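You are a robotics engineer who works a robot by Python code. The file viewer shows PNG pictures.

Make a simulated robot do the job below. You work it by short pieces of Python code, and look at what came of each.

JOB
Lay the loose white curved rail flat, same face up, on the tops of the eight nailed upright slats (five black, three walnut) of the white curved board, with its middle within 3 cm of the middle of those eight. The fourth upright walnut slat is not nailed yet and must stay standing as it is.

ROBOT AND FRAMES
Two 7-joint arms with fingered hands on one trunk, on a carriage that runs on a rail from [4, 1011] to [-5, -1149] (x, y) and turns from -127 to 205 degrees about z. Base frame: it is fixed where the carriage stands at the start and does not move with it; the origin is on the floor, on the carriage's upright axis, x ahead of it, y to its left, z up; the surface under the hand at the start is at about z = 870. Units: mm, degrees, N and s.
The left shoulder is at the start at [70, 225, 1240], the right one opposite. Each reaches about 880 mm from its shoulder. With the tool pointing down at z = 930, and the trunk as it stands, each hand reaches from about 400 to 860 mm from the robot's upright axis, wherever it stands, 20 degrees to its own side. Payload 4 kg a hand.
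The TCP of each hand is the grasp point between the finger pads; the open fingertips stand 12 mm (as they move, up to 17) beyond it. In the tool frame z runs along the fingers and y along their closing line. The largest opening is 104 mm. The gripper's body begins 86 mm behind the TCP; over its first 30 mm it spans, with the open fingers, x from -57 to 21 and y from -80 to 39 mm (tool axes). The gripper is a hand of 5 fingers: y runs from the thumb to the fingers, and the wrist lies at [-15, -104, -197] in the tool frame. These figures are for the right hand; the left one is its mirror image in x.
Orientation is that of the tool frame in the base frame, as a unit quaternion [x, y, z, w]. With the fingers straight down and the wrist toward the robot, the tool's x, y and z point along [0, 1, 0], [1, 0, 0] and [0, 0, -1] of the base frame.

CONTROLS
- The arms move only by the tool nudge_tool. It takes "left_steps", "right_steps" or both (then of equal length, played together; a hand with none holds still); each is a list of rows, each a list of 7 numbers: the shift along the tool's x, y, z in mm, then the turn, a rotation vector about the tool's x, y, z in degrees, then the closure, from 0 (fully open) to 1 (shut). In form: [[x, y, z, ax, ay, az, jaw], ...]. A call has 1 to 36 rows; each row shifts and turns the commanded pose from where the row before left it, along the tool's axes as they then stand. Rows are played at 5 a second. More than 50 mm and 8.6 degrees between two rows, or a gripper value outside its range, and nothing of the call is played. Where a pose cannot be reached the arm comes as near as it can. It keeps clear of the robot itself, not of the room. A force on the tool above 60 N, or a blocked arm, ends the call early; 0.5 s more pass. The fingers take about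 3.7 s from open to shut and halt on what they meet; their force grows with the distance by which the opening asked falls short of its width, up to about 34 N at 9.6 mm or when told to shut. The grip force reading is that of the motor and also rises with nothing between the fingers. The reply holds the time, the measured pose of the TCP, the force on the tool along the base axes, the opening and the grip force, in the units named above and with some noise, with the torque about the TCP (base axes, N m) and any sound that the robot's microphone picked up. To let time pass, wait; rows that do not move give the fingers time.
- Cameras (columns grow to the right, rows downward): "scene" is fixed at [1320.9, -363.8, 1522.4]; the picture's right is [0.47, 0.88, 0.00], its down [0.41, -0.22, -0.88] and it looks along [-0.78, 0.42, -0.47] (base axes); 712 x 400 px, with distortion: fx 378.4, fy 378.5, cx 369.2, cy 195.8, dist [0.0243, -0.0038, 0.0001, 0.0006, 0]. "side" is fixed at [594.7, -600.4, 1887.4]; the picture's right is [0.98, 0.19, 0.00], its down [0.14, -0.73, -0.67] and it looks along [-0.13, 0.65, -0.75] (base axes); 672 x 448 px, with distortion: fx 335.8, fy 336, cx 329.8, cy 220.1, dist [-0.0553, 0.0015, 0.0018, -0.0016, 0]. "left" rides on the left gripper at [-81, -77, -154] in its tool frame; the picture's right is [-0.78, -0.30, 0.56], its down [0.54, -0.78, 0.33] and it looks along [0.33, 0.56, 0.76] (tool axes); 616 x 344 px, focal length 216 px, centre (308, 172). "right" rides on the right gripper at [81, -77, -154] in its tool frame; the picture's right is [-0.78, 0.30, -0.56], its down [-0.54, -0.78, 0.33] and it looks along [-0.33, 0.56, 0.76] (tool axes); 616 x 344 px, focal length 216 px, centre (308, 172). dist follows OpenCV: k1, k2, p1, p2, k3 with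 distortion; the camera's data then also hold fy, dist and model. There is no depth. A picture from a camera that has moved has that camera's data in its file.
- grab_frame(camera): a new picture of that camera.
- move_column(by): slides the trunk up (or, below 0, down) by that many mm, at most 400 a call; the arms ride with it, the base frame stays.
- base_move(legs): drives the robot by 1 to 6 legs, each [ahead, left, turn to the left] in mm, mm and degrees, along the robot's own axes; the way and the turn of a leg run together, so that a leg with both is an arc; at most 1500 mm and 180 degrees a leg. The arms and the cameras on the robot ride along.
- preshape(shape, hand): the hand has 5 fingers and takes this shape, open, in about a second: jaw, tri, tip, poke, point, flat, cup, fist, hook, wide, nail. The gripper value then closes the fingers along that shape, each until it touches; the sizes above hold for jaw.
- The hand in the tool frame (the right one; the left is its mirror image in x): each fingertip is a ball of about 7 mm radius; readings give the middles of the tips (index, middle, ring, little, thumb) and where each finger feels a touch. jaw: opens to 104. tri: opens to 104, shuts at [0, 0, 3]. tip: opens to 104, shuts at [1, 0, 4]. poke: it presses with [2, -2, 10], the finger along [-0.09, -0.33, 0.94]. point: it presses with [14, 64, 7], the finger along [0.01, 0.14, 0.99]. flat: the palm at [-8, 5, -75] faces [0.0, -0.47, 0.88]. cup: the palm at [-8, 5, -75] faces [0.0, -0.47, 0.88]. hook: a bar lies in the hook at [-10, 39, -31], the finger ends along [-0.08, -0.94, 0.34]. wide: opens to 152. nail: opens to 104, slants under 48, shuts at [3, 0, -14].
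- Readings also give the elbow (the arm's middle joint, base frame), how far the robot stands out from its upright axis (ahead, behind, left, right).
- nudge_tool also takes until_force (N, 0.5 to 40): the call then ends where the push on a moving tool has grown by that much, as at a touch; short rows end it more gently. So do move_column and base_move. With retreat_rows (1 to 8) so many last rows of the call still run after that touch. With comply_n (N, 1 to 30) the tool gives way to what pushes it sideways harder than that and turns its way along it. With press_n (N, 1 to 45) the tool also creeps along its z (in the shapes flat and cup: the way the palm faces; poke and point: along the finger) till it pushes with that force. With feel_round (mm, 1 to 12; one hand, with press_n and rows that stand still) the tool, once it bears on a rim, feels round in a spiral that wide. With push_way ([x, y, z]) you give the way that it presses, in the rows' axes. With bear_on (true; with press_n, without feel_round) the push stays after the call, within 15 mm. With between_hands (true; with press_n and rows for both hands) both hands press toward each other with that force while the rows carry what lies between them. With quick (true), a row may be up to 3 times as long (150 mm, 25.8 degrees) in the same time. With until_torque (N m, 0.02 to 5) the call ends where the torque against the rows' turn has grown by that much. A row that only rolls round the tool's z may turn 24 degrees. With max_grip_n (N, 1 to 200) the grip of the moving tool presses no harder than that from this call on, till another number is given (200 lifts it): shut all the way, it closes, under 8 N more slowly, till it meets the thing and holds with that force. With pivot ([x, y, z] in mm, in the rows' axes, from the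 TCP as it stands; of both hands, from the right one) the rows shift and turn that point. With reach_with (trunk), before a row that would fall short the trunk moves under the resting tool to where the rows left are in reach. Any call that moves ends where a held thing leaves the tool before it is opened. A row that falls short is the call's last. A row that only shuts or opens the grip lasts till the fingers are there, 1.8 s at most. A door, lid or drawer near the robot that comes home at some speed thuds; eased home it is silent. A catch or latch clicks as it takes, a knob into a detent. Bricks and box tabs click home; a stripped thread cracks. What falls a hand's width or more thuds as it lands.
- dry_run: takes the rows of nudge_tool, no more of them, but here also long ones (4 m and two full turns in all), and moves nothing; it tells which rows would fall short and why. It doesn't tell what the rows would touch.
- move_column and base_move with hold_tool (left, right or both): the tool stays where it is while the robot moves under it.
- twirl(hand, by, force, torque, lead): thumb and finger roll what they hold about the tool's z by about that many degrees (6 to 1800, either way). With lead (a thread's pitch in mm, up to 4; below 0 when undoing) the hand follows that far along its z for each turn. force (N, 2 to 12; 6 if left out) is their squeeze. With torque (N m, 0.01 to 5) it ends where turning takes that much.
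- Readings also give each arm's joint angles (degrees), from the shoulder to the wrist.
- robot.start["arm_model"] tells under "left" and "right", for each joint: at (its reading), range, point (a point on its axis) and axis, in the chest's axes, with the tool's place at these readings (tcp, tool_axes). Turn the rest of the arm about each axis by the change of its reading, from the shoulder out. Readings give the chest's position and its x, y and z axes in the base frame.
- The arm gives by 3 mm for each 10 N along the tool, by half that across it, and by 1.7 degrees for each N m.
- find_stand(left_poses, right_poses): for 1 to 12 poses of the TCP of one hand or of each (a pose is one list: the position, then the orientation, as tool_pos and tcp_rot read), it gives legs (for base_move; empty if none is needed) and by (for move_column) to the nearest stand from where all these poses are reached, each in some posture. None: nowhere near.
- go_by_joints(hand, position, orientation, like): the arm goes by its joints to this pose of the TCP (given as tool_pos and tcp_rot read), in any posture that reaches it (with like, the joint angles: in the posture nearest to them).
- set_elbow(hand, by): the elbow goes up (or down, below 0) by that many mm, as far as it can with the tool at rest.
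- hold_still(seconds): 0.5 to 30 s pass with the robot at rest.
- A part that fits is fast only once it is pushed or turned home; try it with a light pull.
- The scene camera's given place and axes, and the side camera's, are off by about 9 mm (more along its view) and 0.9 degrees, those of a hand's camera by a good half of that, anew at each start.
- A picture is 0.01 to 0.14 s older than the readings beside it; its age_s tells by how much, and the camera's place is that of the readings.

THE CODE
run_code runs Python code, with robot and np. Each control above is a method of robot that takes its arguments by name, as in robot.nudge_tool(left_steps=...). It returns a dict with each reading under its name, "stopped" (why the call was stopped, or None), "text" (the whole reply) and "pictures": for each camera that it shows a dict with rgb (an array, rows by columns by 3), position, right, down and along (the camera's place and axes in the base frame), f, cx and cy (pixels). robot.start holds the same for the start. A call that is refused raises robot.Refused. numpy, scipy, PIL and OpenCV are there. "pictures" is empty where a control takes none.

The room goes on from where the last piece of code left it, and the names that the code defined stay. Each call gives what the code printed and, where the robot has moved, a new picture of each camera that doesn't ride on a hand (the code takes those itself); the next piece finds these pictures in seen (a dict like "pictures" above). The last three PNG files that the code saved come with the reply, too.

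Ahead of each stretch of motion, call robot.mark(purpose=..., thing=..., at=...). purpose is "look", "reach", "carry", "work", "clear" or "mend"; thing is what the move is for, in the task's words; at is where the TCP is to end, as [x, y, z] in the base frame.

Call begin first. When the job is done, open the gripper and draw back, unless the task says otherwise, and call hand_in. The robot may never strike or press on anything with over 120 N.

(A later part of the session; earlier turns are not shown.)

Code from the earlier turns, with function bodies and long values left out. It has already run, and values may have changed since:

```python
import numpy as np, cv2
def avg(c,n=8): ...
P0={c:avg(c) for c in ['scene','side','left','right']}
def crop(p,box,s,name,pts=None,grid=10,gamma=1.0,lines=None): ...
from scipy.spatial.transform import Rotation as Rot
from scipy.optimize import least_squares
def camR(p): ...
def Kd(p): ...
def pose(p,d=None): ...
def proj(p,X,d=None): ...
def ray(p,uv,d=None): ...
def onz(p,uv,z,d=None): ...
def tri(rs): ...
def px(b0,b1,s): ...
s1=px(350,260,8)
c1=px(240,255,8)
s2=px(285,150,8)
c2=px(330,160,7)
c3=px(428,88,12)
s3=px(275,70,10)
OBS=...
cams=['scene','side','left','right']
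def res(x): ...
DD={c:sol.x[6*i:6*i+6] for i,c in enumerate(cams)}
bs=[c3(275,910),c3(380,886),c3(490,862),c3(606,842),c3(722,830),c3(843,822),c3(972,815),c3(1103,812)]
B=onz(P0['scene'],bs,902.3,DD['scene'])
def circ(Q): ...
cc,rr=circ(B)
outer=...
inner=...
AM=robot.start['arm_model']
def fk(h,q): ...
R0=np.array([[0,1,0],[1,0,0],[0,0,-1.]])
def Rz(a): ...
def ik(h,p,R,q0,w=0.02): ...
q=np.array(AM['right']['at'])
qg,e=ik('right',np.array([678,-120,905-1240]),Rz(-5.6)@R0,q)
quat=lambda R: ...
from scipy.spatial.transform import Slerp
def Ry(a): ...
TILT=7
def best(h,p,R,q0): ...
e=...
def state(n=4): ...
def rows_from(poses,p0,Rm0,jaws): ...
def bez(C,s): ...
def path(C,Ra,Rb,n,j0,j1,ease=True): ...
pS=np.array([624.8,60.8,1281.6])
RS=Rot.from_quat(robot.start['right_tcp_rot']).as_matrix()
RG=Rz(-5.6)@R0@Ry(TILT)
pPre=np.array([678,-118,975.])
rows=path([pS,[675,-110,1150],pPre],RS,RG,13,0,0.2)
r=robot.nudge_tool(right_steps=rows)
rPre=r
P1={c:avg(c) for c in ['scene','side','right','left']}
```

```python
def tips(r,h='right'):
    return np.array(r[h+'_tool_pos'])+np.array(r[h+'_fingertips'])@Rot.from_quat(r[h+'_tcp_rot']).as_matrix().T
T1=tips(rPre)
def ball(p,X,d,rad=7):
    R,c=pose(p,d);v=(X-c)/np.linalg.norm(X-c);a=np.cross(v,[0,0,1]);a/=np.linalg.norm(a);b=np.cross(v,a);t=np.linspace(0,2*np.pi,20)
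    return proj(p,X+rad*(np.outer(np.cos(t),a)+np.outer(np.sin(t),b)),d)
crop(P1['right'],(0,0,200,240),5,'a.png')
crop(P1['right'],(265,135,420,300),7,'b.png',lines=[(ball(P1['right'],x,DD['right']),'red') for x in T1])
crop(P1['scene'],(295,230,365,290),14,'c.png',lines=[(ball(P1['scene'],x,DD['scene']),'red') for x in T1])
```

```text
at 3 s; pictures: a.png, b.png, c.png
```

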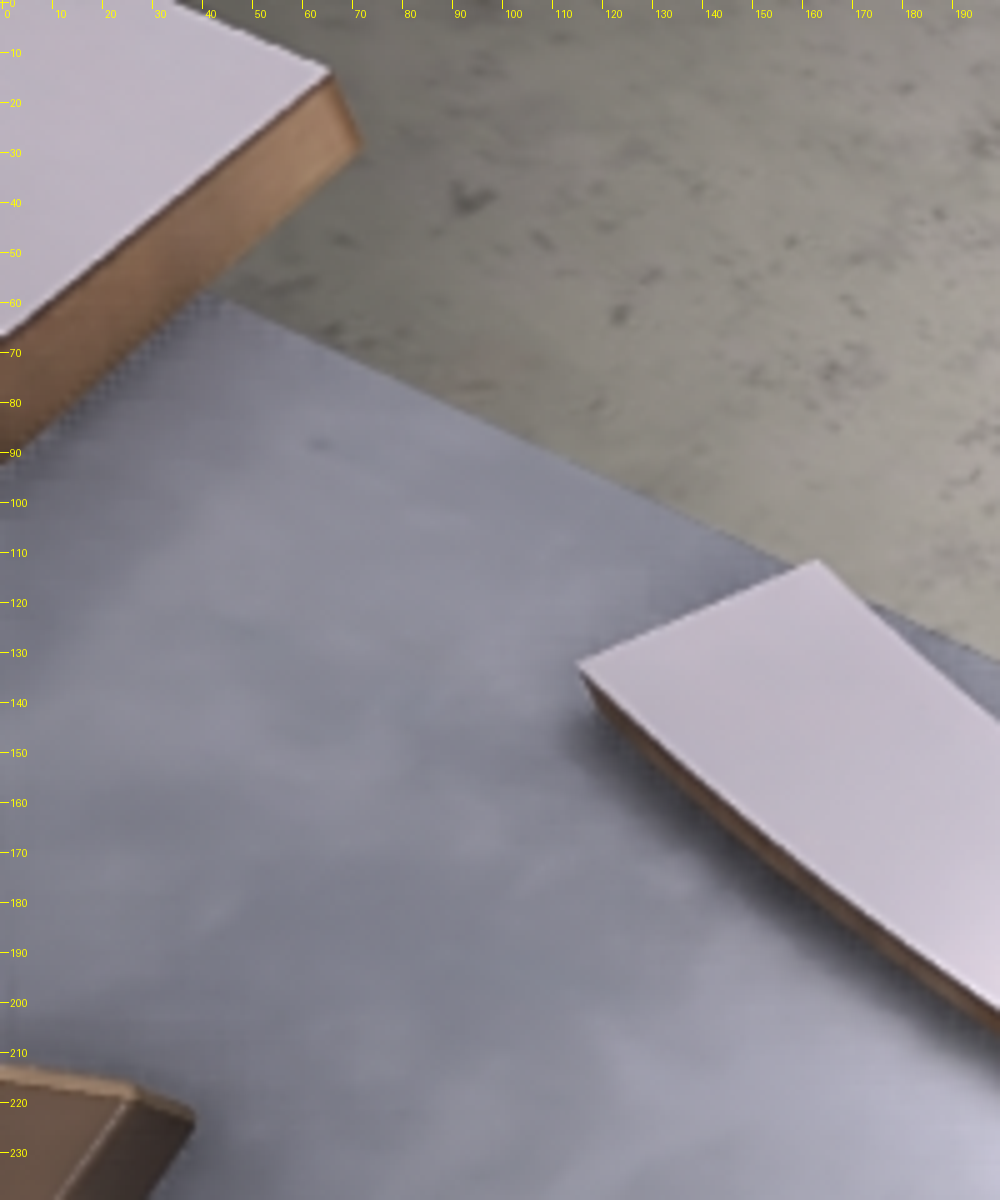

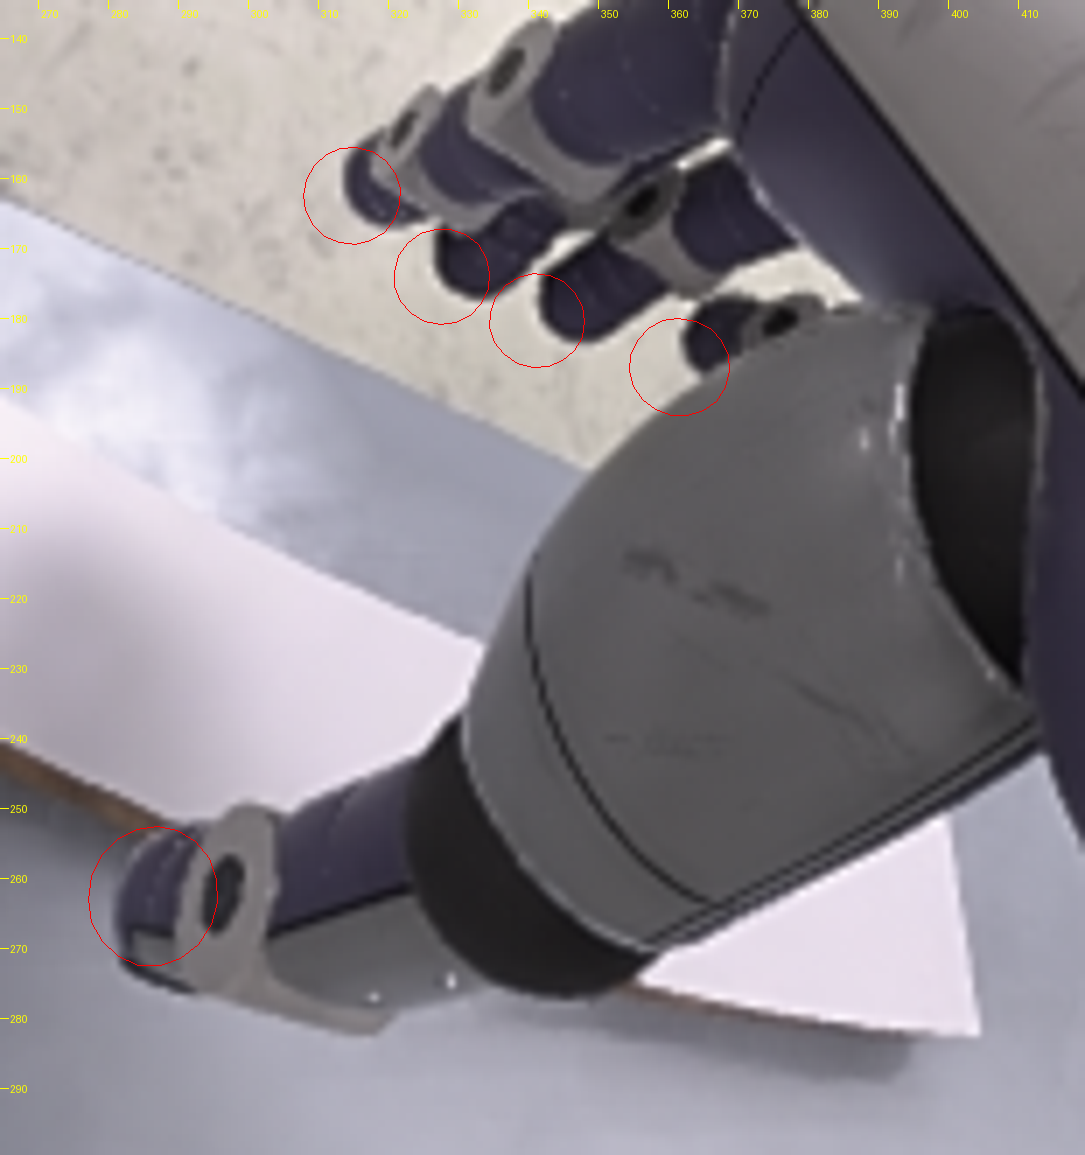

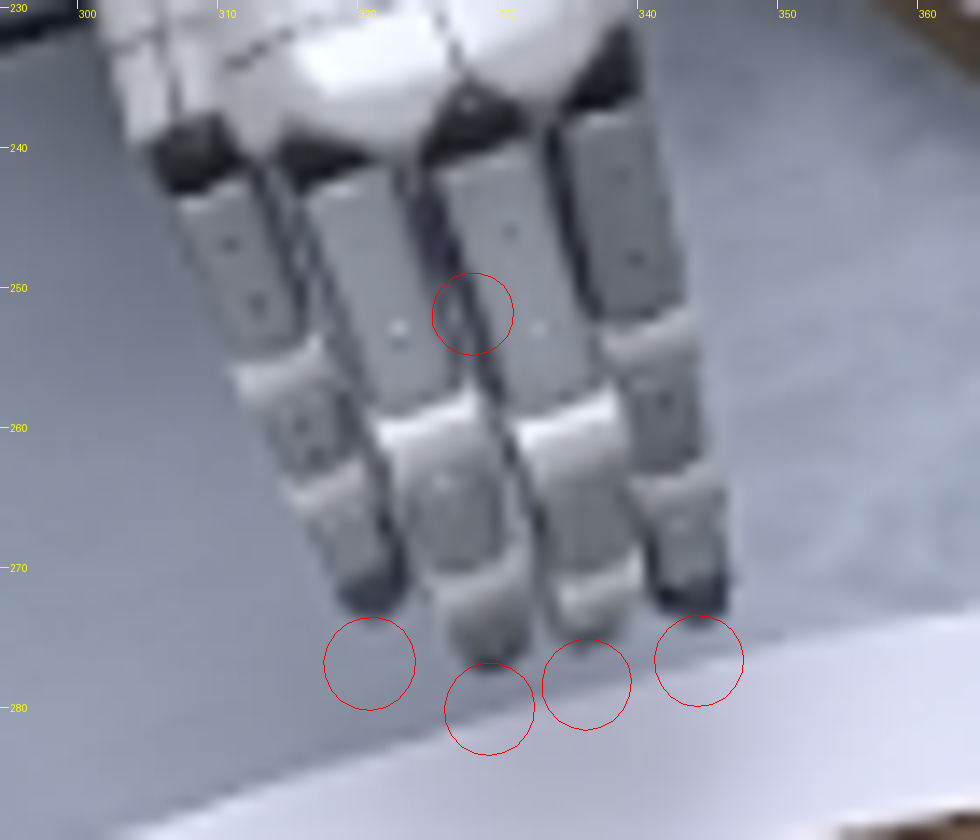

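```python
ra=px(0,0,5);rb=px(265,135,7);c4=px(295,230,14)
VIEW={c:(P0[c],c) for c in cams};VIEW['right1']=(P1['right'],'right')
OBS['A']['right1']=ra(576,664);OBS['B']['right1']=ra(819,559);OBS['E']['right1']=ra(333,70);OBS['D']['right1']=rb(981,1036);OBS['G2']['right1']=ra(137,1085)
OBS['Eb']=dict(right1=ra(365,146),scene=c2(977,867))
OBS['Cb']=dict(scene=c1(186,615),side=s1(356,1018))
OBS['Lb1']['side']=s3(308,1008);OBS['Lb2']['side']=s3(220,1037)
for k,uv in [('b8',(565,586)),('b7',(515,630)),('b6',(467,674)),('b5',(422,721)),('b4',(382,771))]: OBS[k]['side']=s3(*uv)
OBS['b3']=dict(scene=c3(490,862),side=s3(347,826));OBS['b2']=dict(scene=c3(380,886),side=s3(316,882))
OBS['o8']=dict(scene=c3(1186,107),side=s3(484,131))
OBS['o1']=dict(scene=c3(256,186),side=s3(155,485));OBS['t1']=dict(scene=c3(352,210),side=s3(258,488))
ANCH=[('scene',T1[i],c4(*uv),0.7) for i,uv in enumerate([(690,582),(585,602),(485,622),(368,572)])]+[('right1',T1[i],rb(*uv),1.5) for i,uv in enumerate([(388,182),(480,254),(585,297),(727,337),(178,893)])]
T0=tips(robot.start);TL=tips(robot.start,'left')
ANCH+=[('side',T0[4],s2(648,283),0.7),('side',TL[4],s3(292,265),1.)]
def BA():
    keys=list(OBS);X0={k:tri([ray(VIEW[c][0],uv,DD[VIEW[c][1]]) for c,uv in o.items()]) for k,o in OBS.items()}
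    def res(x):
        D={c:x[6*i:6*i+6] for i,c in enumerate(cams)};X=dict(zip(keys,x[24:-2].reshape(-1,3)));r=[]
        for k in keys:
            for c,uv in OBS[k].items(): r+=list((proj(VIEW[c][0],X[k],D[VIEW[c][1]])[0]-uv)/0.4)
        for c,Xa,uv,s in ANCH: r+=list((proj(VIEW[c][0],Xa,D[VIEW[c][1]])[0]-uv)/s)
        for c in cams:
            s=1 if c in('scene','side') else .55
            r+=list(D[c]/(s*np.array([5,5,8,.6,.6,.6])))
        for k in ['A','B','C','D','E','F','Lb1','Lb2']+[k for k in keys if k[0]=='b']: r.append((X[k][2]-x[-2])/1.)
        for k in ['Lt1','Lt2']+[k for k in keys if k[0] in 'to']: r.append((X[k][2]-x[-1])/.5)
        for a,b in [('E','Eb'),('C','Cb'),('Lb1','Lt1'),('Lb2','Lt2'),('b7','t7'),('b6','t6'),('b5','t5'),('b4','t4')]: r+=list((X[a]-X[b])[:2]/.5)
        return np.array(r)
    sol=least_squares(res,np.r_[np.ravel([DD[c] for c in cams]),np.ravel([X0[k] for k in keys]),890,1130],loss='soft_l1')
    D={c:sol.x[6*i:6*i+6] for i,c in enumerate(cams)};X=dict(zip(keys,sol.x[24:-2].reshape(-1,3)))
    print({c:D[c].round(2).tolist() for c in cams},sol.x[-2:])
    for k in OBS: print(k,X[k],{c:(proj(VIEW[c][0],X[k],D[VIEW[c][1]])[0]-uv).round(1).tolist() for c,uv in OBS[k].items()})
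    for c,Xa,uv,s in ANCH: print(c,proj(VIEW[c][0],Xa,D[VIEW[c][1]])[0]-uv)
    return D,X,sol.x[-2:]
DD,X1,ZZ=BA()
```

```text
{'scene': [-2.18, 10.03, -13.27, -0.74, -0.11, 0.42], 'side': [3.05, 2.29, 5.54, -0.31, -0.16, 0.53], 'left': [-2.37, 2.68, 14.23, 0.05, 0.11, -0.2], 'right': [-3.17, 9.14, 5.69, 0.44, -0.07, -0.06]} [ 888.8 1126.9]
A [707.2  69.9 888.6] {'side': [-0.1, -0.5], 'scene': [-0.1, 0.2], 'right': [-0.0, -0.2], 'left': [0.0, -0.1], 'right1': [-0.0, 0.0]}
B [753.3  49.9 888.2] {'side': [-0.1, 0.1], 'scene': [0.0, -0.0], 'left': [-0.2, -0.8], 'right1': [-0.1, 0.1]}
C [ 717.6 -305.5  889. ] {'side': [0.2, -0.0], 'scene': [-0.0, 0.1]}
D [ 668.3 -315.4  888.7] {'side': [-0.0, 0.0], 'scene': [0.1, 0.0], 'right': [-0.1, 0.5], 'right1': [0.1, -0.2]}
E [814.2 184.6 888.7] {'side': [-0.1, 0.4], 'scene': [0.3, 0.1], 'right': [0.3, 0.1], 'left': [0.3, 0.3], 'right1': [-0.1, -0.1]}
F [418.9 125.  888.1] {'side': [-0.1, -0.1], 'scene': [-0.5, -0.3], 'left': [-0.1, -0.1]}
G1 [610.7 110.6 887.4] {'side': [0.0, 0.6], 'scene': [0.2, -0.4], 'right': [0.0, -0.2], 'left': [0.2, 0.2]}
G2 [616.7  72.2 889.4] {'side': [0.4, -0.1], 'scene': [0.1, -0.5], 'right': [-0.0, 0.1], 'left': [-0.3, -0.1], 'right1': [0.1, 0.1]}
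G3 [497.9  91.9 889.8] {'side': [0.1, 0.0], 'scene': [0.5, 0.0], 'right': [0.1, 0.1], 'left': [0.1, 0.0]}
G4 [504.5  54.3 889.8] {'side': [0.2, -0.2], 'scene': [-0.2, 0.0], 'right': [-0.1, -0.3], 'left': [0.2, 0.1]}
G5 [379.1  74.1 886.9] {'side': [-0.0, 0.1], 'scene': [0.0, -0.0]}
G6 [388.1  35.2 890.7] {'side': [0.0, -0.3], 'scene': [-0.2, 0.1]}
Lb1 [264.  540.2 888.9] {'scene': [-0.2, 0.1], 'left': [-0.2, 0.3], 'side': [0.0, 0.1]}
Lb2 [228.9 514.7 888.8] {'scene': [0.1, 0.1], 'left': [-0.1, 0.0], 'side': [-0.1, -0.1]}
Lt1 [ 263.9  540.3 1127.1] {'scene': [-0.2, 0.2], 'left': [0.0, -0.0], 'side': [0.3, 0.2]}
Lt2 [ 228.9  514.8 1127.1] {'scene': [-0.0, 0.0], 'side': [-0.1, 0.6]}
b8 [319.9 893.5 888.9] {'scene': [-0.0, -0.1], 'left': [-0.0, 0.1], 'side': [0.3, 0.3]}
b7 [299.5 851.4 888.9] {'scene': [-0.1, -0.1], 'left': [0.1, -0.0], 'side': [-0.0, 0.1]}
b6 [282.1 808.7 888.9] {'scene': [0.1, -0.1], 'left': [0.1, -0.0], 'side': [-0.2, 0.1]}
b5 [267.6 765.1 889. ] {'scene': [-0.0, 0.0], 'left': [0.1, -0.0], 'side': [-0.3, 0.0]}
b4 [256.9 721.2 889.2] {'scene': [-0.1, 0.2], 'left': [0.1, -0.1], 'side': [-0.3, -0.0]}
t7 [ 299.5  851.4 1126.9] {'scene': [0.2, 0.1], 'side': [-0.1, -0.1]}
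t6 [ 282.   808.6 1127. ] {'scene': [0.2, 0.1], 'side': [-0.2, -0.1]}
t5 [ 267.6  765.  1127. ] {'scene': [0.4, 0.2], 'side': [-0.1, -0.2]}
t4 [ 256.9  721.1 1126.9] {'scene': [0.3, 0.1], 'side': [-0.1, -0.4]}
o7 [ 261.5  868.8 1126.8] {'scene': [-0.1, -0.5], 'side': [0.2, 0.0]}
o6 [ 243.4  821.6 1126.9] {'scene': [-0.1, -0.2], 'side': [0.1, -0.0]}
o5 [ 228.3  775.5 1126.9] {'scene': [-0.0, 0.0], 'side': [0.0, -0.0]}
o4 [ 217.2  728.8 1126.9] {'scene': [-0.0, -0.1], 'side': [0.1, 0.0]}
st1 [376.2 463.8 922.3] {'scene': [-0.8, 0.0], 'left': [-0.2, -0.0]}
st2 [630.9 454.9 932.8] {'scene': [-0.3, 0.1], 'left': [-0.0, 0.1], 'side': [0.4, -0.2]}
Eb [814.1 184.7 870.6] {'right1': [0.1, -0.1], 'scene': [-0.1, 0.1]}
Cb [ 717.8 -305.5  872.8] {'scene': [0.0, -0.0], 'side': [-0.3, -0.0]}
b3 [250.6 675.5 889. ] {'scene': [0.1, 0.2], 'side': [-0.1, 0.0]}
b2 [246.2 630.5 888.8] {'scene': [0.0, -0.0], 'side': [-0.0, 0.1]}
o8 [ 278.1  914.9 1126.8] {'scene': [-0.2, -0.6], 'side': [0.3, -0.1]}
o1 [ 204.   582.2 1126.9] {'scene': [0.0, -0.1], 'side': [0.0, 0.1]}
t1 [ 246.   586.7 1127.1] {'scene': [0.1, 0.3], 'side': [-0.2, 0.1]}
scene [ 0.2 -0.4]
scene [-0.3 -0.1]
scene [0.  0.2]
scene [-0.1  0.4]
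right1 [-0.7 -1.3]
right1 [-0.7  0.3]
right1 [-1.8  0.7]
right1 [-0.9  1.5]
right1 [ 1.7 -0.4]
side [0.1 0.4]
side [ 0.5 -1.8]
at 3 s; pictures: none, as the robot has not moved
```

```python
outer=onz(P0['side'],[s1(391,101),s1(311,240),s1(257,400),s1(222,560),s1(207,720),s1(207,880),s1(215,1009)],888.8,DD['side'])
inner=onz(P0['side'],[s1(496,152),s1(447,240),s1(391,400),s1(357,560),s1(345,720),s1(348,880),s1(358,1005)],888.8,DD['side'])
cm=np.mean([X1[k] for k in 'ABCD'],0);Rr=Rz(-5.75)
print((outer-cm)@Rr,(inner-cm)@Rr)
print((onz(P1['right'],[rb(0,742),rb(150,820),rb(0,403),rb(480,643),rb(240,543),rb(640,986)],888.8,DD['right'])-cm)@Rr)
railmid=cm+Rr@[-29,0,0];print(railmid)
pG=railmid+Rr@[0,3,0];pG[2]=884.5
rows=path([pPre,[pG[0],pG[1],935],pG+[0,0,12]],RG,RG,6,0.2,0.33)
r=robot.nudge_tool(right_steps=rows);print(r['text'][r['text'].find('right_tool_pos'):])
p=avg('right',3);crop(p,(0,0,616,344),2,'a.png',grid=50,pts=proj(p,np.r_[outer,inner],DD['right']))
```

```text
[[ -23.2  191.9    0.2]
 [ -45.   114.8    0.2]
 [ -53.3   37.1    0.2]
 [ -53.8  -32.5    0.2]
 [ -47.   -94.9    0.2]
 [ -35.5 -151.5    0.2]
 [ -24.  -193.5    0.2]] [[  24.2  178.6    0.2]
 [   9.9  130.2    0.2]
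 [  -1.5   51.7    0.2]
 [  -3.7  -18.4    0.2]
 [   2.3  -81.1    0.2]
 [  13.1 -137.9    0.2]
 [  23.6 -178.9    0.2]]
[[ -55.    12.5    0.2]
 [ -55.8  -15.     0.2]
 [  -4.4   36.4    0.2]
 [  -1.1  -64.     0.2]
 [  -6.3  -12.8    0.2]
 [ -45.1 -112.1    0.2]]
[ 682.8 -122.4  888.6]
right_tool_pos: [683.6, -121.8, 896.0]
right_tcp_rot: [0.738, 0.671, 0.046, -0.043]
right_contact_force: [-0.2, 0.3, 0.0]
right_torque: [-0.02, 0.01, -0.01]
right_opening: 66.7
right_grasp_force: 0.1
right_shape: jaw
right_fingertips: [[5.9, 40.9, 3.9], [-10.4, 41.6, 3.8], [-27.3, 41.9, -0.4], [-43.1, 43.4, -13.0], [1.0, -38.7, 2.4]]
right_joint angles: [77.8, 30.0, -96.7, 79.4, -132.1, 53.1, -105.9]
right_elbow: [366.3, -379.0, 1170.4]
right joints allow a turn about the tool's z of: [90.0, -30.0]
trunk travel left (down, up): [-735.0, 205.0]
robot x, y, heading: [0.2, -4.4, 0.1]
stands out: [754.0, 228.0, 1232.0, 1369.0]
chest position: [-0.5, -0.1, 1239.7]
chest axes: [[1.0, 0.0, 0.0], [0.0, 1.0, 0.0001], [0.0, -0.0001, 1.0]]
at 5 s; pictures: scene, side, a.png
```

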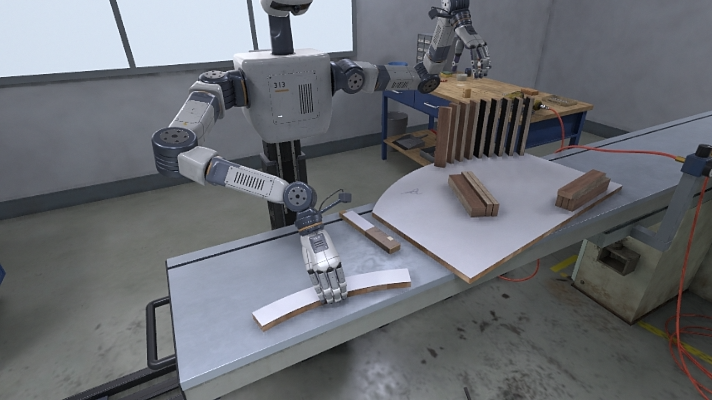

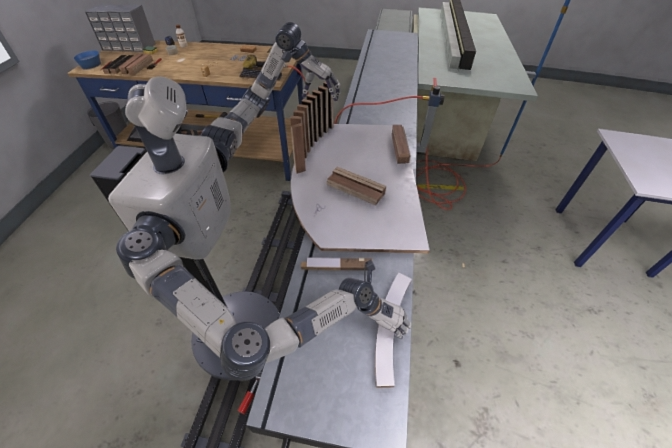

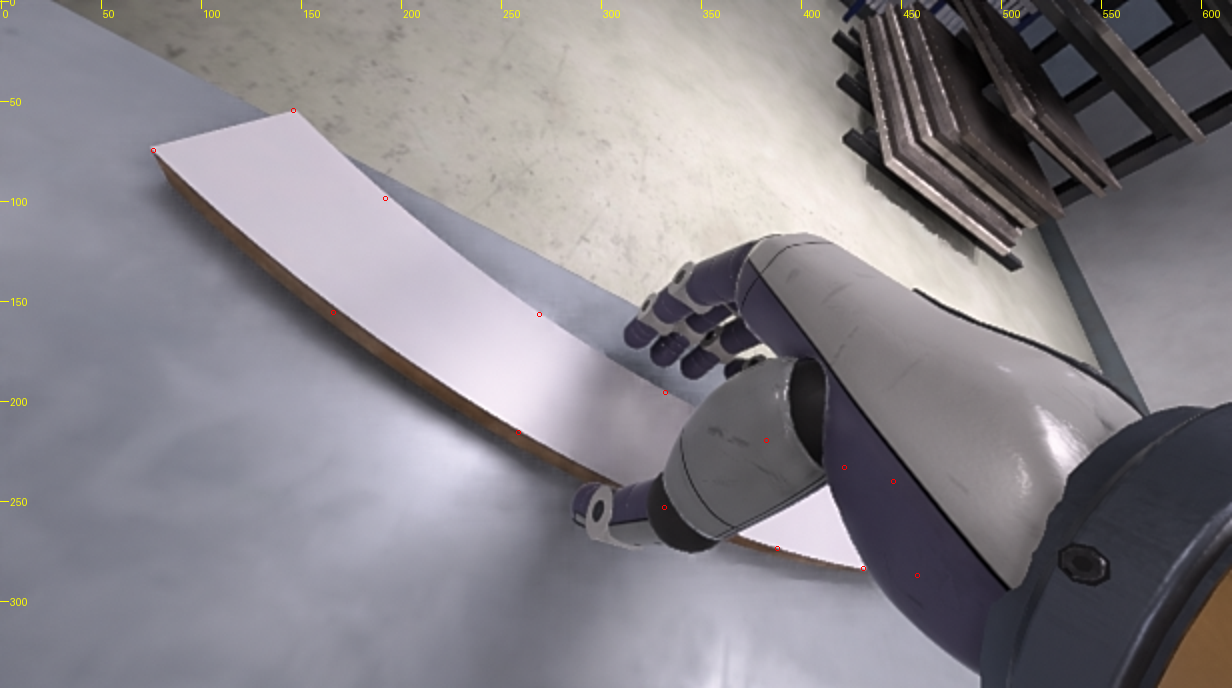

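```python
def show(r):
    t=r['text'];print('stopped:',r['stopped']);print('\n'.join(l for l in t.split('\n') if not l.startswith('left_')))
d=RG.T@np.array([-2,1.5,-12.3])
r=robot.nudge_tool(right_steps=[[*(d*f).tolist(),0,0,0,0.33] for f in (.4,.35,.25)],until_force=3);show(r)
r=robot.nudge_tool(right_steps=[[0,0,0,0,0,0,1]],max_grip_n=32);show(r);rGr=r
P2={c:avg(c,4) for c in ['scene','right']}
crop(P2['right'],(0,0,616,344),2,'a.png',grid=50,pts=proj(P2['right'],np.r_[outer,inner],DD['right']))
crop(P2['scene'],(240,255,420,340),8,'c.png')
```

```text
stopped: None
t: 5.9
right_tool_pos: [680.6, -118.6, 884.8]
right_tcp_rot: [0.737, 0.673, 0.045, -0.043]
right_contact_force: [0.6, 0.6, 0.1]
right_torque: [0.04, 0.03, 0.02]
right_opening: 70.8
right_grasp_force: 0.0
right_shape: jaw
right_fingertips: [[5.8, 42.6, 4.5], [-12.0, 42.3, 3.7], [-27.3, 41.9, -0.4], [-43.1, 43.4, -13.0], [0.2, -42.8, 2.7]]
right_joint angles: [76.6, 29.7, -97.1, 79.1, -133.5, 52.4, -104.9]
right_elbow: [365.0, -373.5, 1166.3]
right joints allow a turn about the tool's z of: [90.0, -30.0]
trunk travel left (down, up): [-735.0, 205.0]
robot x, y, heading: [0.2, -4.4, 0.1]
stands out: [751.0, 228.0, 1232.0, 1369.0]
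chest position: [-0.5, -0.1, 1239.7]
chest axes: [[1.0, 0.0, 0.0], [0.0, 1.0, 0.0001], [0.0, -0.0001, 1.0]]
stopped: None
t: 7.8
right_tool_pos: [680.6, -118.7, 884.9]
right_tcp_rot: [0.737, 0.673, 0.045, -0.042]
right_contact_force: [0.3, -1.1, 0.1]
right_mean force: [0.18, 0.17, 0.09]
right_torque: [-0.01, 0.04, 0.06]
right_opening: 38.1
right_grasp_force: 32.0
right_shape: jaw
right_fingertips: [[5.1, 29.2, 4.0], [-11.7, 29.7, 4.6], [-28.5, 29.2, -0.6], [-43.1, 26.0, -12.4], [0.7, -29.2, 3.2]]
right_touch: [[5.0, 25.2, 4.3], [-11.6, 24.0, 3.9], [-28.1, 23.4, -0.5], [-42.7, 23.9, -9.2], [1.6, -26.4, 3.5]]
right_joint angles: [76.7, 29.7, -97.1, 79.1, -133.5, 52.5, -105.0]
right_elbow: [365.0, -373.5, 1166.3]
right joints allow a turn about the tool's z of: [90.0, -30.0]
trunk travel left (down, up): [-735.0, 205.0]
robot x, y, heading: [0.2, -4.4, 0.1]
stands out: [744.0, 228.0, 1232.0, 1369.0]
chest position: [-0.5, -0.0, 1239.7]
chest axes: [[1.0, 0.0, 0.0], [0.0, 1.0, 0.0], [0.0, 0.0, 1.0]]
at 8 s; pictures: scene, side, a.png, c.png
```

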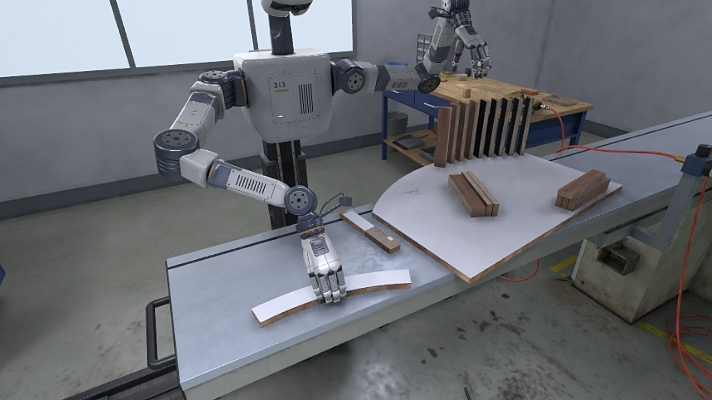

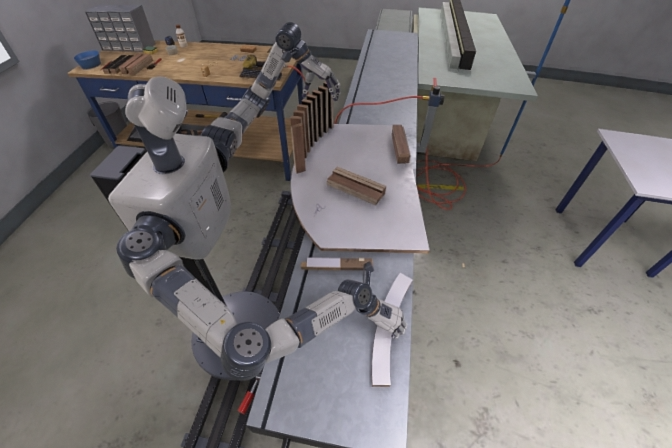

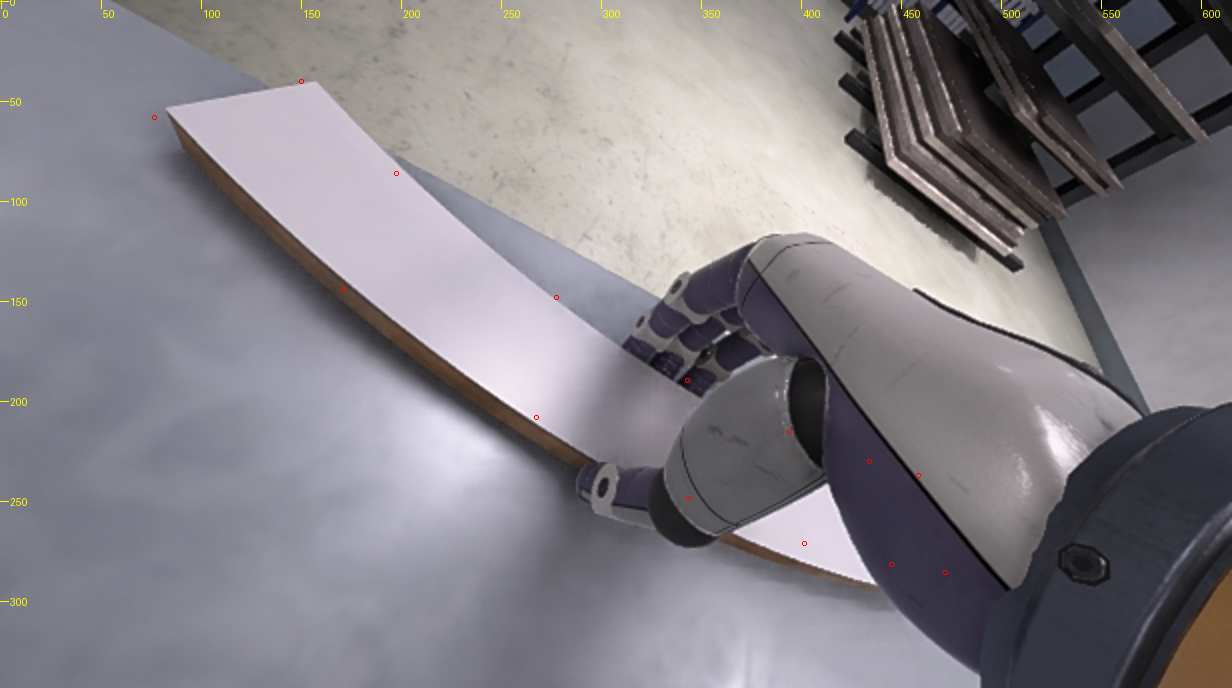

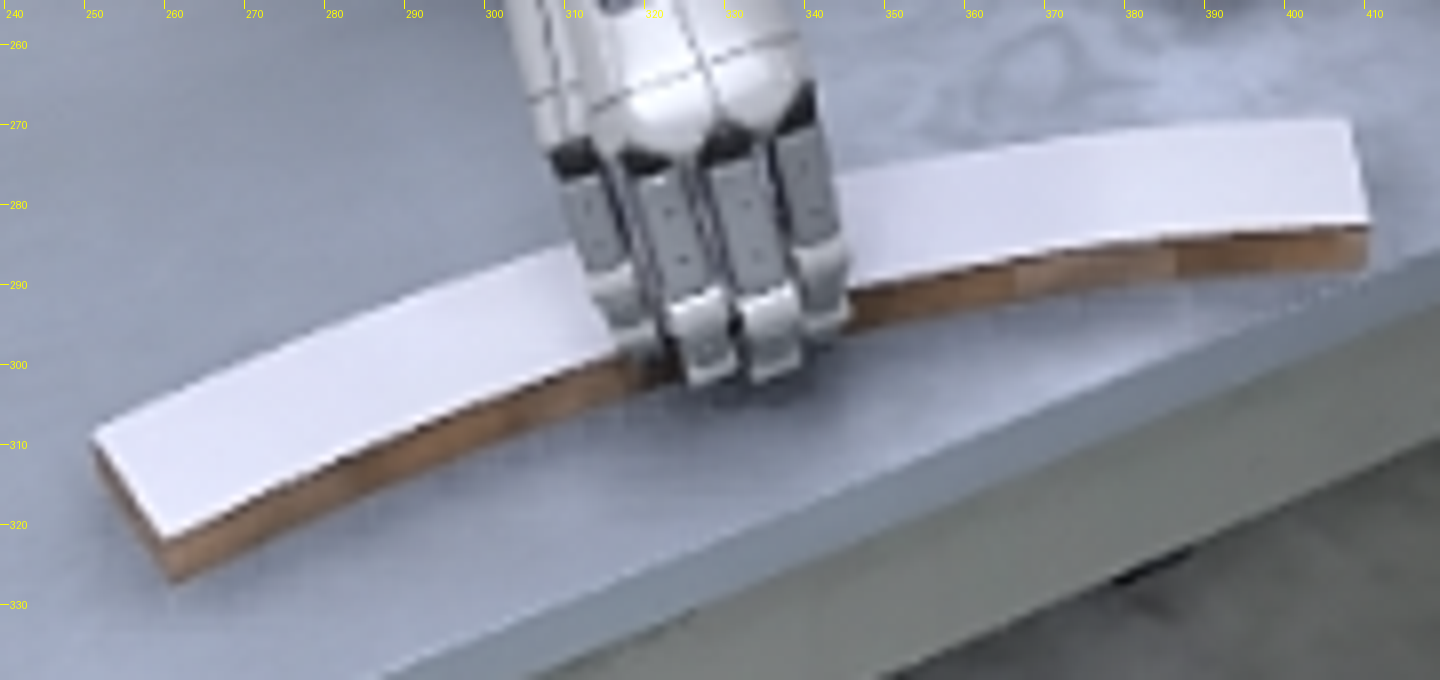

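```python
robot.mark(purpose="carry",thing="loose white curved rail",at=[245,762,1141])
r=robot.move_column(by=160);show(r);rUp=r
P3={c:avg(c,6) for c in ['scene','side','right']}
crop(P3['right'],(0,0,616,344),2,'a.png',grid=50)
crop(P3['scene'],(230,195,425,295),7,'c.png')
crop(P3['side'],(365,240,445,375),8,'b.png')
```

```text
stopped: None
t: 10.4
right_tool_pos: [681.0, -117.9, 1044.9]
right_tcp_rot: [0.738, 0.672, 0.046, -0.044]
right_contact_force: [0.6, 0.2, -1.3]
right_torque: [0.01, 0.04, -0.01]
right_opening: 37.2
right_grasp_force: 32.5
right_shape: jaw
right_fingertips: [[5.1, 29.2, 4.0], [-11.2, 29.2, 3.7], [-27.4, 28.7, 0.1], [-42.5, 24.0, -12.2], [-0.3, -29.5, 3.2]]
right_touch: [[4.5, 25.0, 4.0], [-11.9, 23.7, 3.8], [-27.3, 25.1, 0.1], [-44.4, 23.9, -6.1], [0.4, -24.3, 3.2]]
right_joint angles: [76.9, 29.6, -97.4, 79.0, -133.3, 52.3, -104.7]
right_elbow: [368.2, -376.5, 1325.6]
trunk travel left (down, up): [-895.0, 45.0]
robot x, y, heading: [0.2, -4.4, 0.1]
stands out: [745.0, 228.0, 1232.0, 1369.0]
chest position: [0.3, -0.5, 1399.4]
chest axes: [[1.0, 0.0, -0.0006], [0.0, 1.0, -0.0001], [0.0006, 0.0001, 1.0]]
at 10 s; pictures: scene, side, a.png, c.png, b.png
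```

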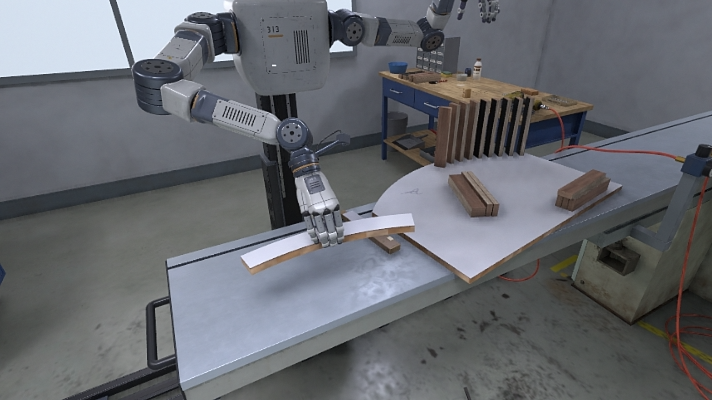

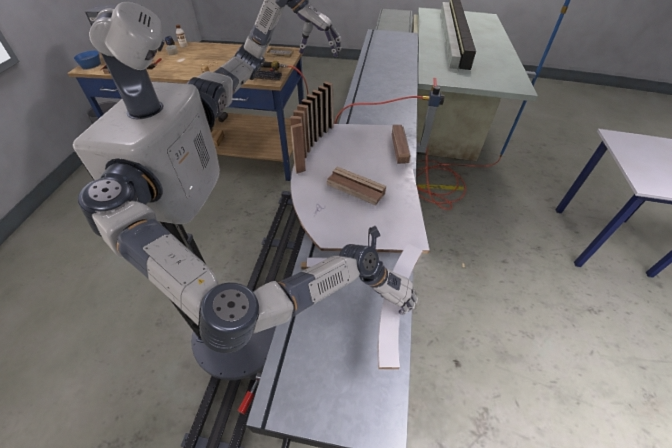

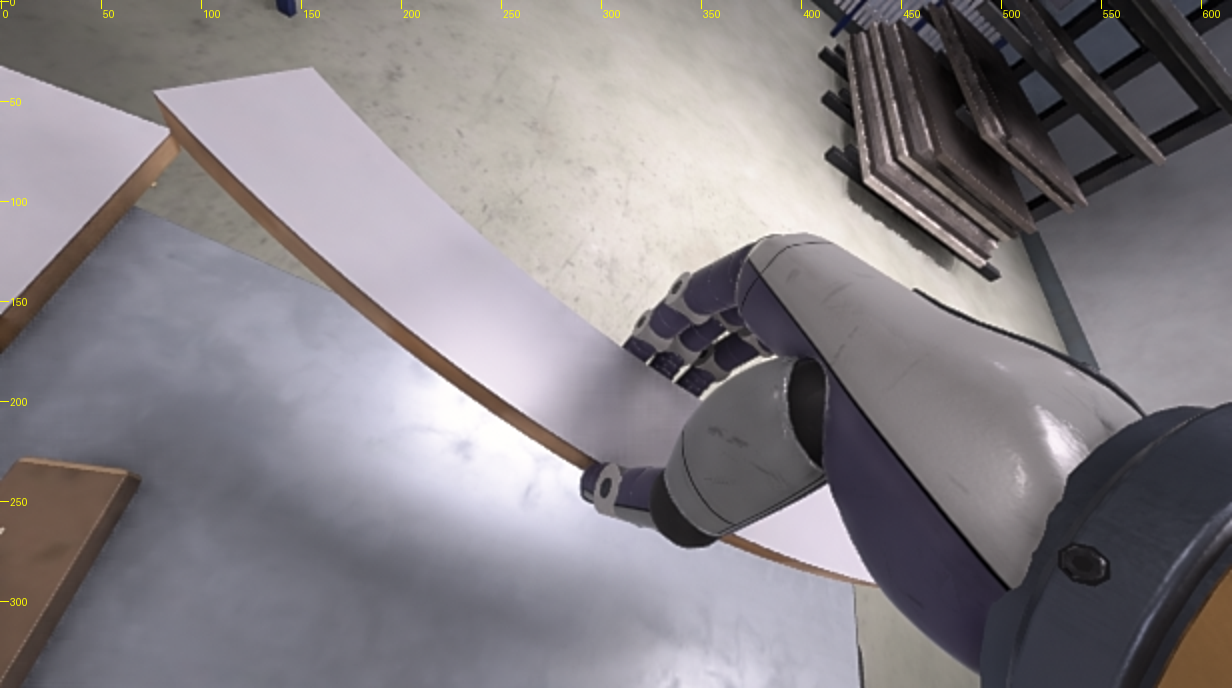

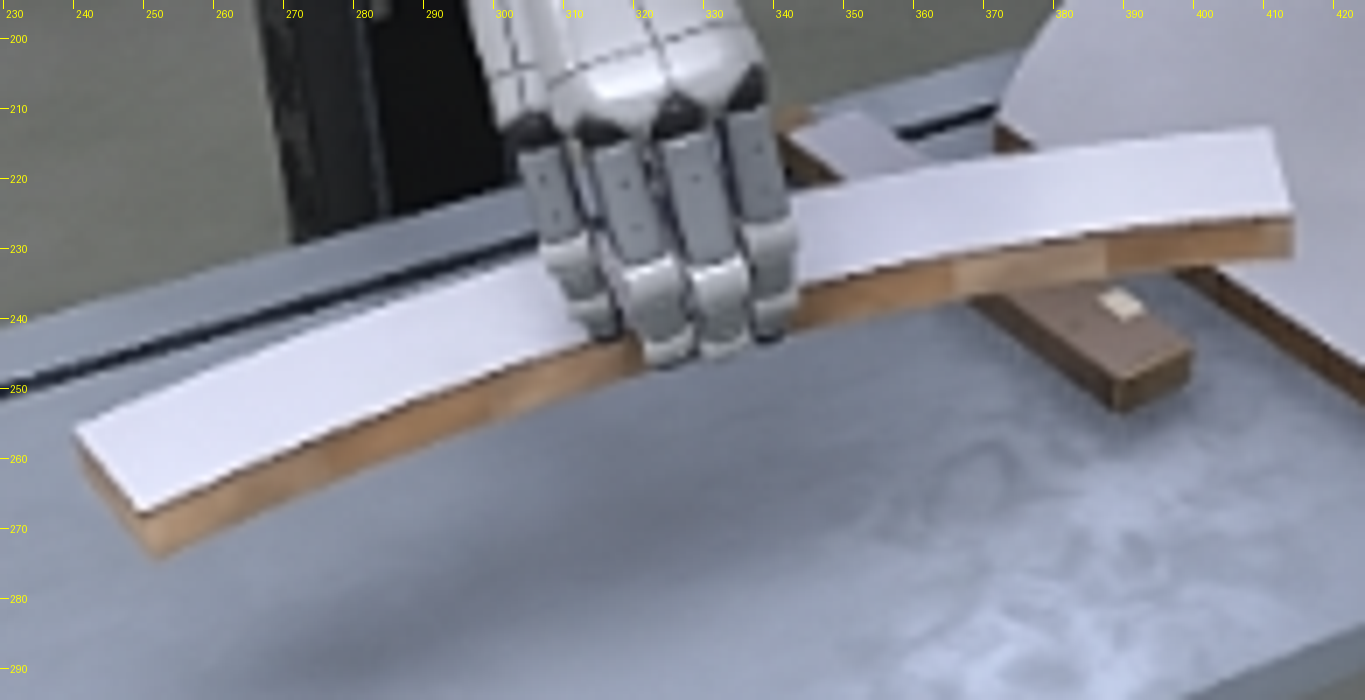

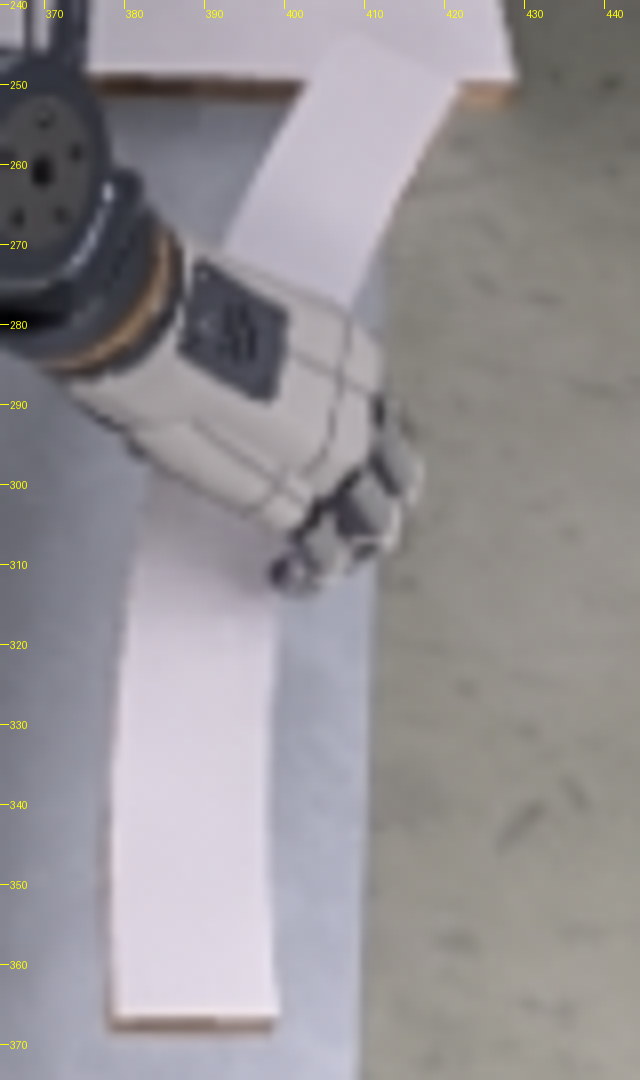

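```python
# rail model: origin mid-arc on the top face, x to the inner side, y along the chord
RM=610.;HW=24.7;HA=np.arcsin(186.5/RM);TH=18.
def arc(dr,z=0,n=25,a0=None,a1=None):
    a=np.linspace(-HA if a0 is None else a0,HA if a1 is None else a1,n);return np.c_[RM-(RM+dr)*np.cos(a),(RM+dr)*np.sin(a),np.full(n,z,float)]
RC=dict(A=arc(HW)[-1],B=arc(-HW)[-1],C=arc(-HW)[0],D=arc(HW)[0])
for k in 'ABCD': RC[k+'b']=RC[k]-[0,0,TH]
for k in 'ABCD': print(k,RC[k],(X1[k]-(cm+Rr@[-29.5,0,0]))@Rr)
def T6(x): return Rot.from_euler('ZYX',x[3:6],degrees=True).as_matrix(),np.array(x[:3])
def dpoly(L,uv):
    a=L[:-1];b=L[1:];t=np.clip(((uv-a)*(b-a)).sum(1)/((b-a)**2).sum(1),0,1);e=uv-(a+t[:,None]*(b-a));i=np.argmin((e**2).sum(1));dd=(b-a)[i]
    return (dd[0]*e[i][1]-dd[1]*e[i][0])/np.linalg.norm(dd)
def fitrail(PP,obs,edges,x0):
    def f(x):
        R,t=T6(x);r=[]
        for c,k,uv,s in obs: r+=list((proj(PP[c],R@RC[k]+t,DD[c])[0]-uv)/s)
        for c,dr,z,uv,s in edges: r.append(dpoly(proj(PP[c],arc(dr,z)@R.T+t,DD[c]),np.array(uv))/s)
        return np.array(r)
    s=least_squares(f,x0);print('rail',s.x,'res',s.fun);return s.x
h2=px(0,0,2);c5=px(230,195,7);s5=px(365,240,8)
obs=[('right','A',h2(153,91),1.5),('right','B',h2(314,67),1.5),('scene','A',c5(1271,126),.4),('scene','B',c5(1294,213),.4),('scene','C',c5(143,513),.4),('scene','D',c5(73,429),.4),('side','C',s5(280,1016),.4),('side','D',s5(111,1016),.4),('side','A',s5(343,25),1)]
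edges=[('right',HW,0,h2(590,459),1.5),('right',HW,0,h2(870,581),1.),('right',-HW,0,h2(620,346),1.5)]
xr=fitrail(P3,obs,edges,[681,-121,1049,-8,0,0])
def tcp(r): return Rot.from_quat(r['right_tcp_rot']).as_matrix(),np.array(r['right_tool_pos'])
Rt,pt=tcp(rUp);Rw,tw=T6(xr);Rin=Rt.T@Rw;tin=Rt.T@(tw-pt);print('in hand',tin)
# slats model
def slat(x,i):
    # x: mid x, mid y, yaw, radius, pitch, width, thickness
    a=(i-4.5)*x[4]/x[3];R=Rz(x[2]);c=np.array([x[0],x[1],0])+R@[x[3]*(1-np.cos(a)),x[3]*np.sin(a),0];Rs=Rz(x[2]-np.degrees(a))
    return np.array([c+Rs@[u*x[5]/2,v*x[6]/2,0] for u,v in [(1,-1),(-1,-1),(-1,1),(1,1)]])
back=[(8,c3(1150,810)),(7,c3(1018,814)),(6,c3(887,820)),(5,c3(763,826)),(4,c3(648,838)),(3,c3(529,857)),(2,c3(417,880)),(1,c3(312,903))]
def f(x):
    r=[]
    for k,X in X1.items():
        if k[0] in 'bto' and k[1].isdigit(): r+=list((slat(x,int(k[1]))[1 if k[0]=='o' else 0]-X)[:2])
    for i,uv in back: r+=list((proj(P0['scene'],slat(x,i)[3]+[0,0,888.8],DD['scene'])[0]-uv)*2)
    return np.array(r)
s=least_squares(f,[245,758,-15,600,47,42,18]);XS=s.x;print('slats',XS,np.abs(s.fun).max())
Rs=Rz(XS[2]);ms=np.array([XS[0],XS[1],1127.])
u=X1['Lt1']-X1['Lt2'];u/=np.linalg.norm(u);nn=np.array([-u[1],u[0],0]);LOOSE=np.array([X1['Lt1'],X1['Lt2'],X1['Lt2']+nn*XS[6],X1['Lt1']+nn*XS[6]])
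print('loose',LOOSE);print('slat1',slat(XS,1));print('slat8',slat(XS,8));print('rail centred',[Rs@RC[k]+ms for k in 'CDAB'])
def slatlines(p,d,x=None):
    x=XS if x is None else x;L=[]
    for i in range(1,9):
        q=slat(x,i);L.append((proj(p,np.r_[q,q[:1]]+[0,0,1127],d),'lime'))
    L.append((proj(p,np.r_[LOOSE,LOOSE[:1]],d),'cyan'));return L
crop(P3['side'],(280,72,345,135),16,'a.png',lines=slatlines(P3['side'],DD['side']))
```

```text
A [  5.7 194.1   0. ] [  5.5 193.7  -0. ]
B [ 52.7 178.9   0. ] [ 53.5 178.5  -0.4]
C [  52.7 -178.9    0. ] [  53.6 -178.7    0.4]
D [   5.7 -194.1    0. ] [   5.4 -193.5    0.1]
rail [ 680.3 -121.1 1046.9   -8.1    0.     2.5] res [-0.9 -0.9 -2.  -0.6  0.1  1.8 -0.3  0.3 -1.  -0.2  0.  -0.  -1.4  0.8  0.7  0.9  0.6 -0.1 -1.1 -0.2  0.3]
in hand [-2.9 -0.4 -2.4]
slats [244.2 756.1 -13.9 658.6  47.3  42.   16.3] 3.3510795445236568
loose [[ 263.9  540.3 1127.1]
 [ 228.9  514.8 1127.1]
 [ 219.3  527.9 1127.1]
 [ 254.2  553.5 1127.1]]
slat1 [[245.9 584.1   0. ]
 [203.9 583.7   0. ]
 [203.8 600.1   0. ]
 [245.8 600.4   0. ]]
slat8 [[318.4 892.9   0. ]
 [281.4 912.8   0. ]
 [289.2 927.2   0. ]
 [326.1 907.3   0. ]]
rail centred [array([ 252.3,  569.7, 1127. ]), array([ 203. ,  566.3, 1127. ]), array([ 296.5,  943. , 1127. ]), array([ 338.5,  917. , 1127. ])]
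at 10 s; pictures: a.png
```

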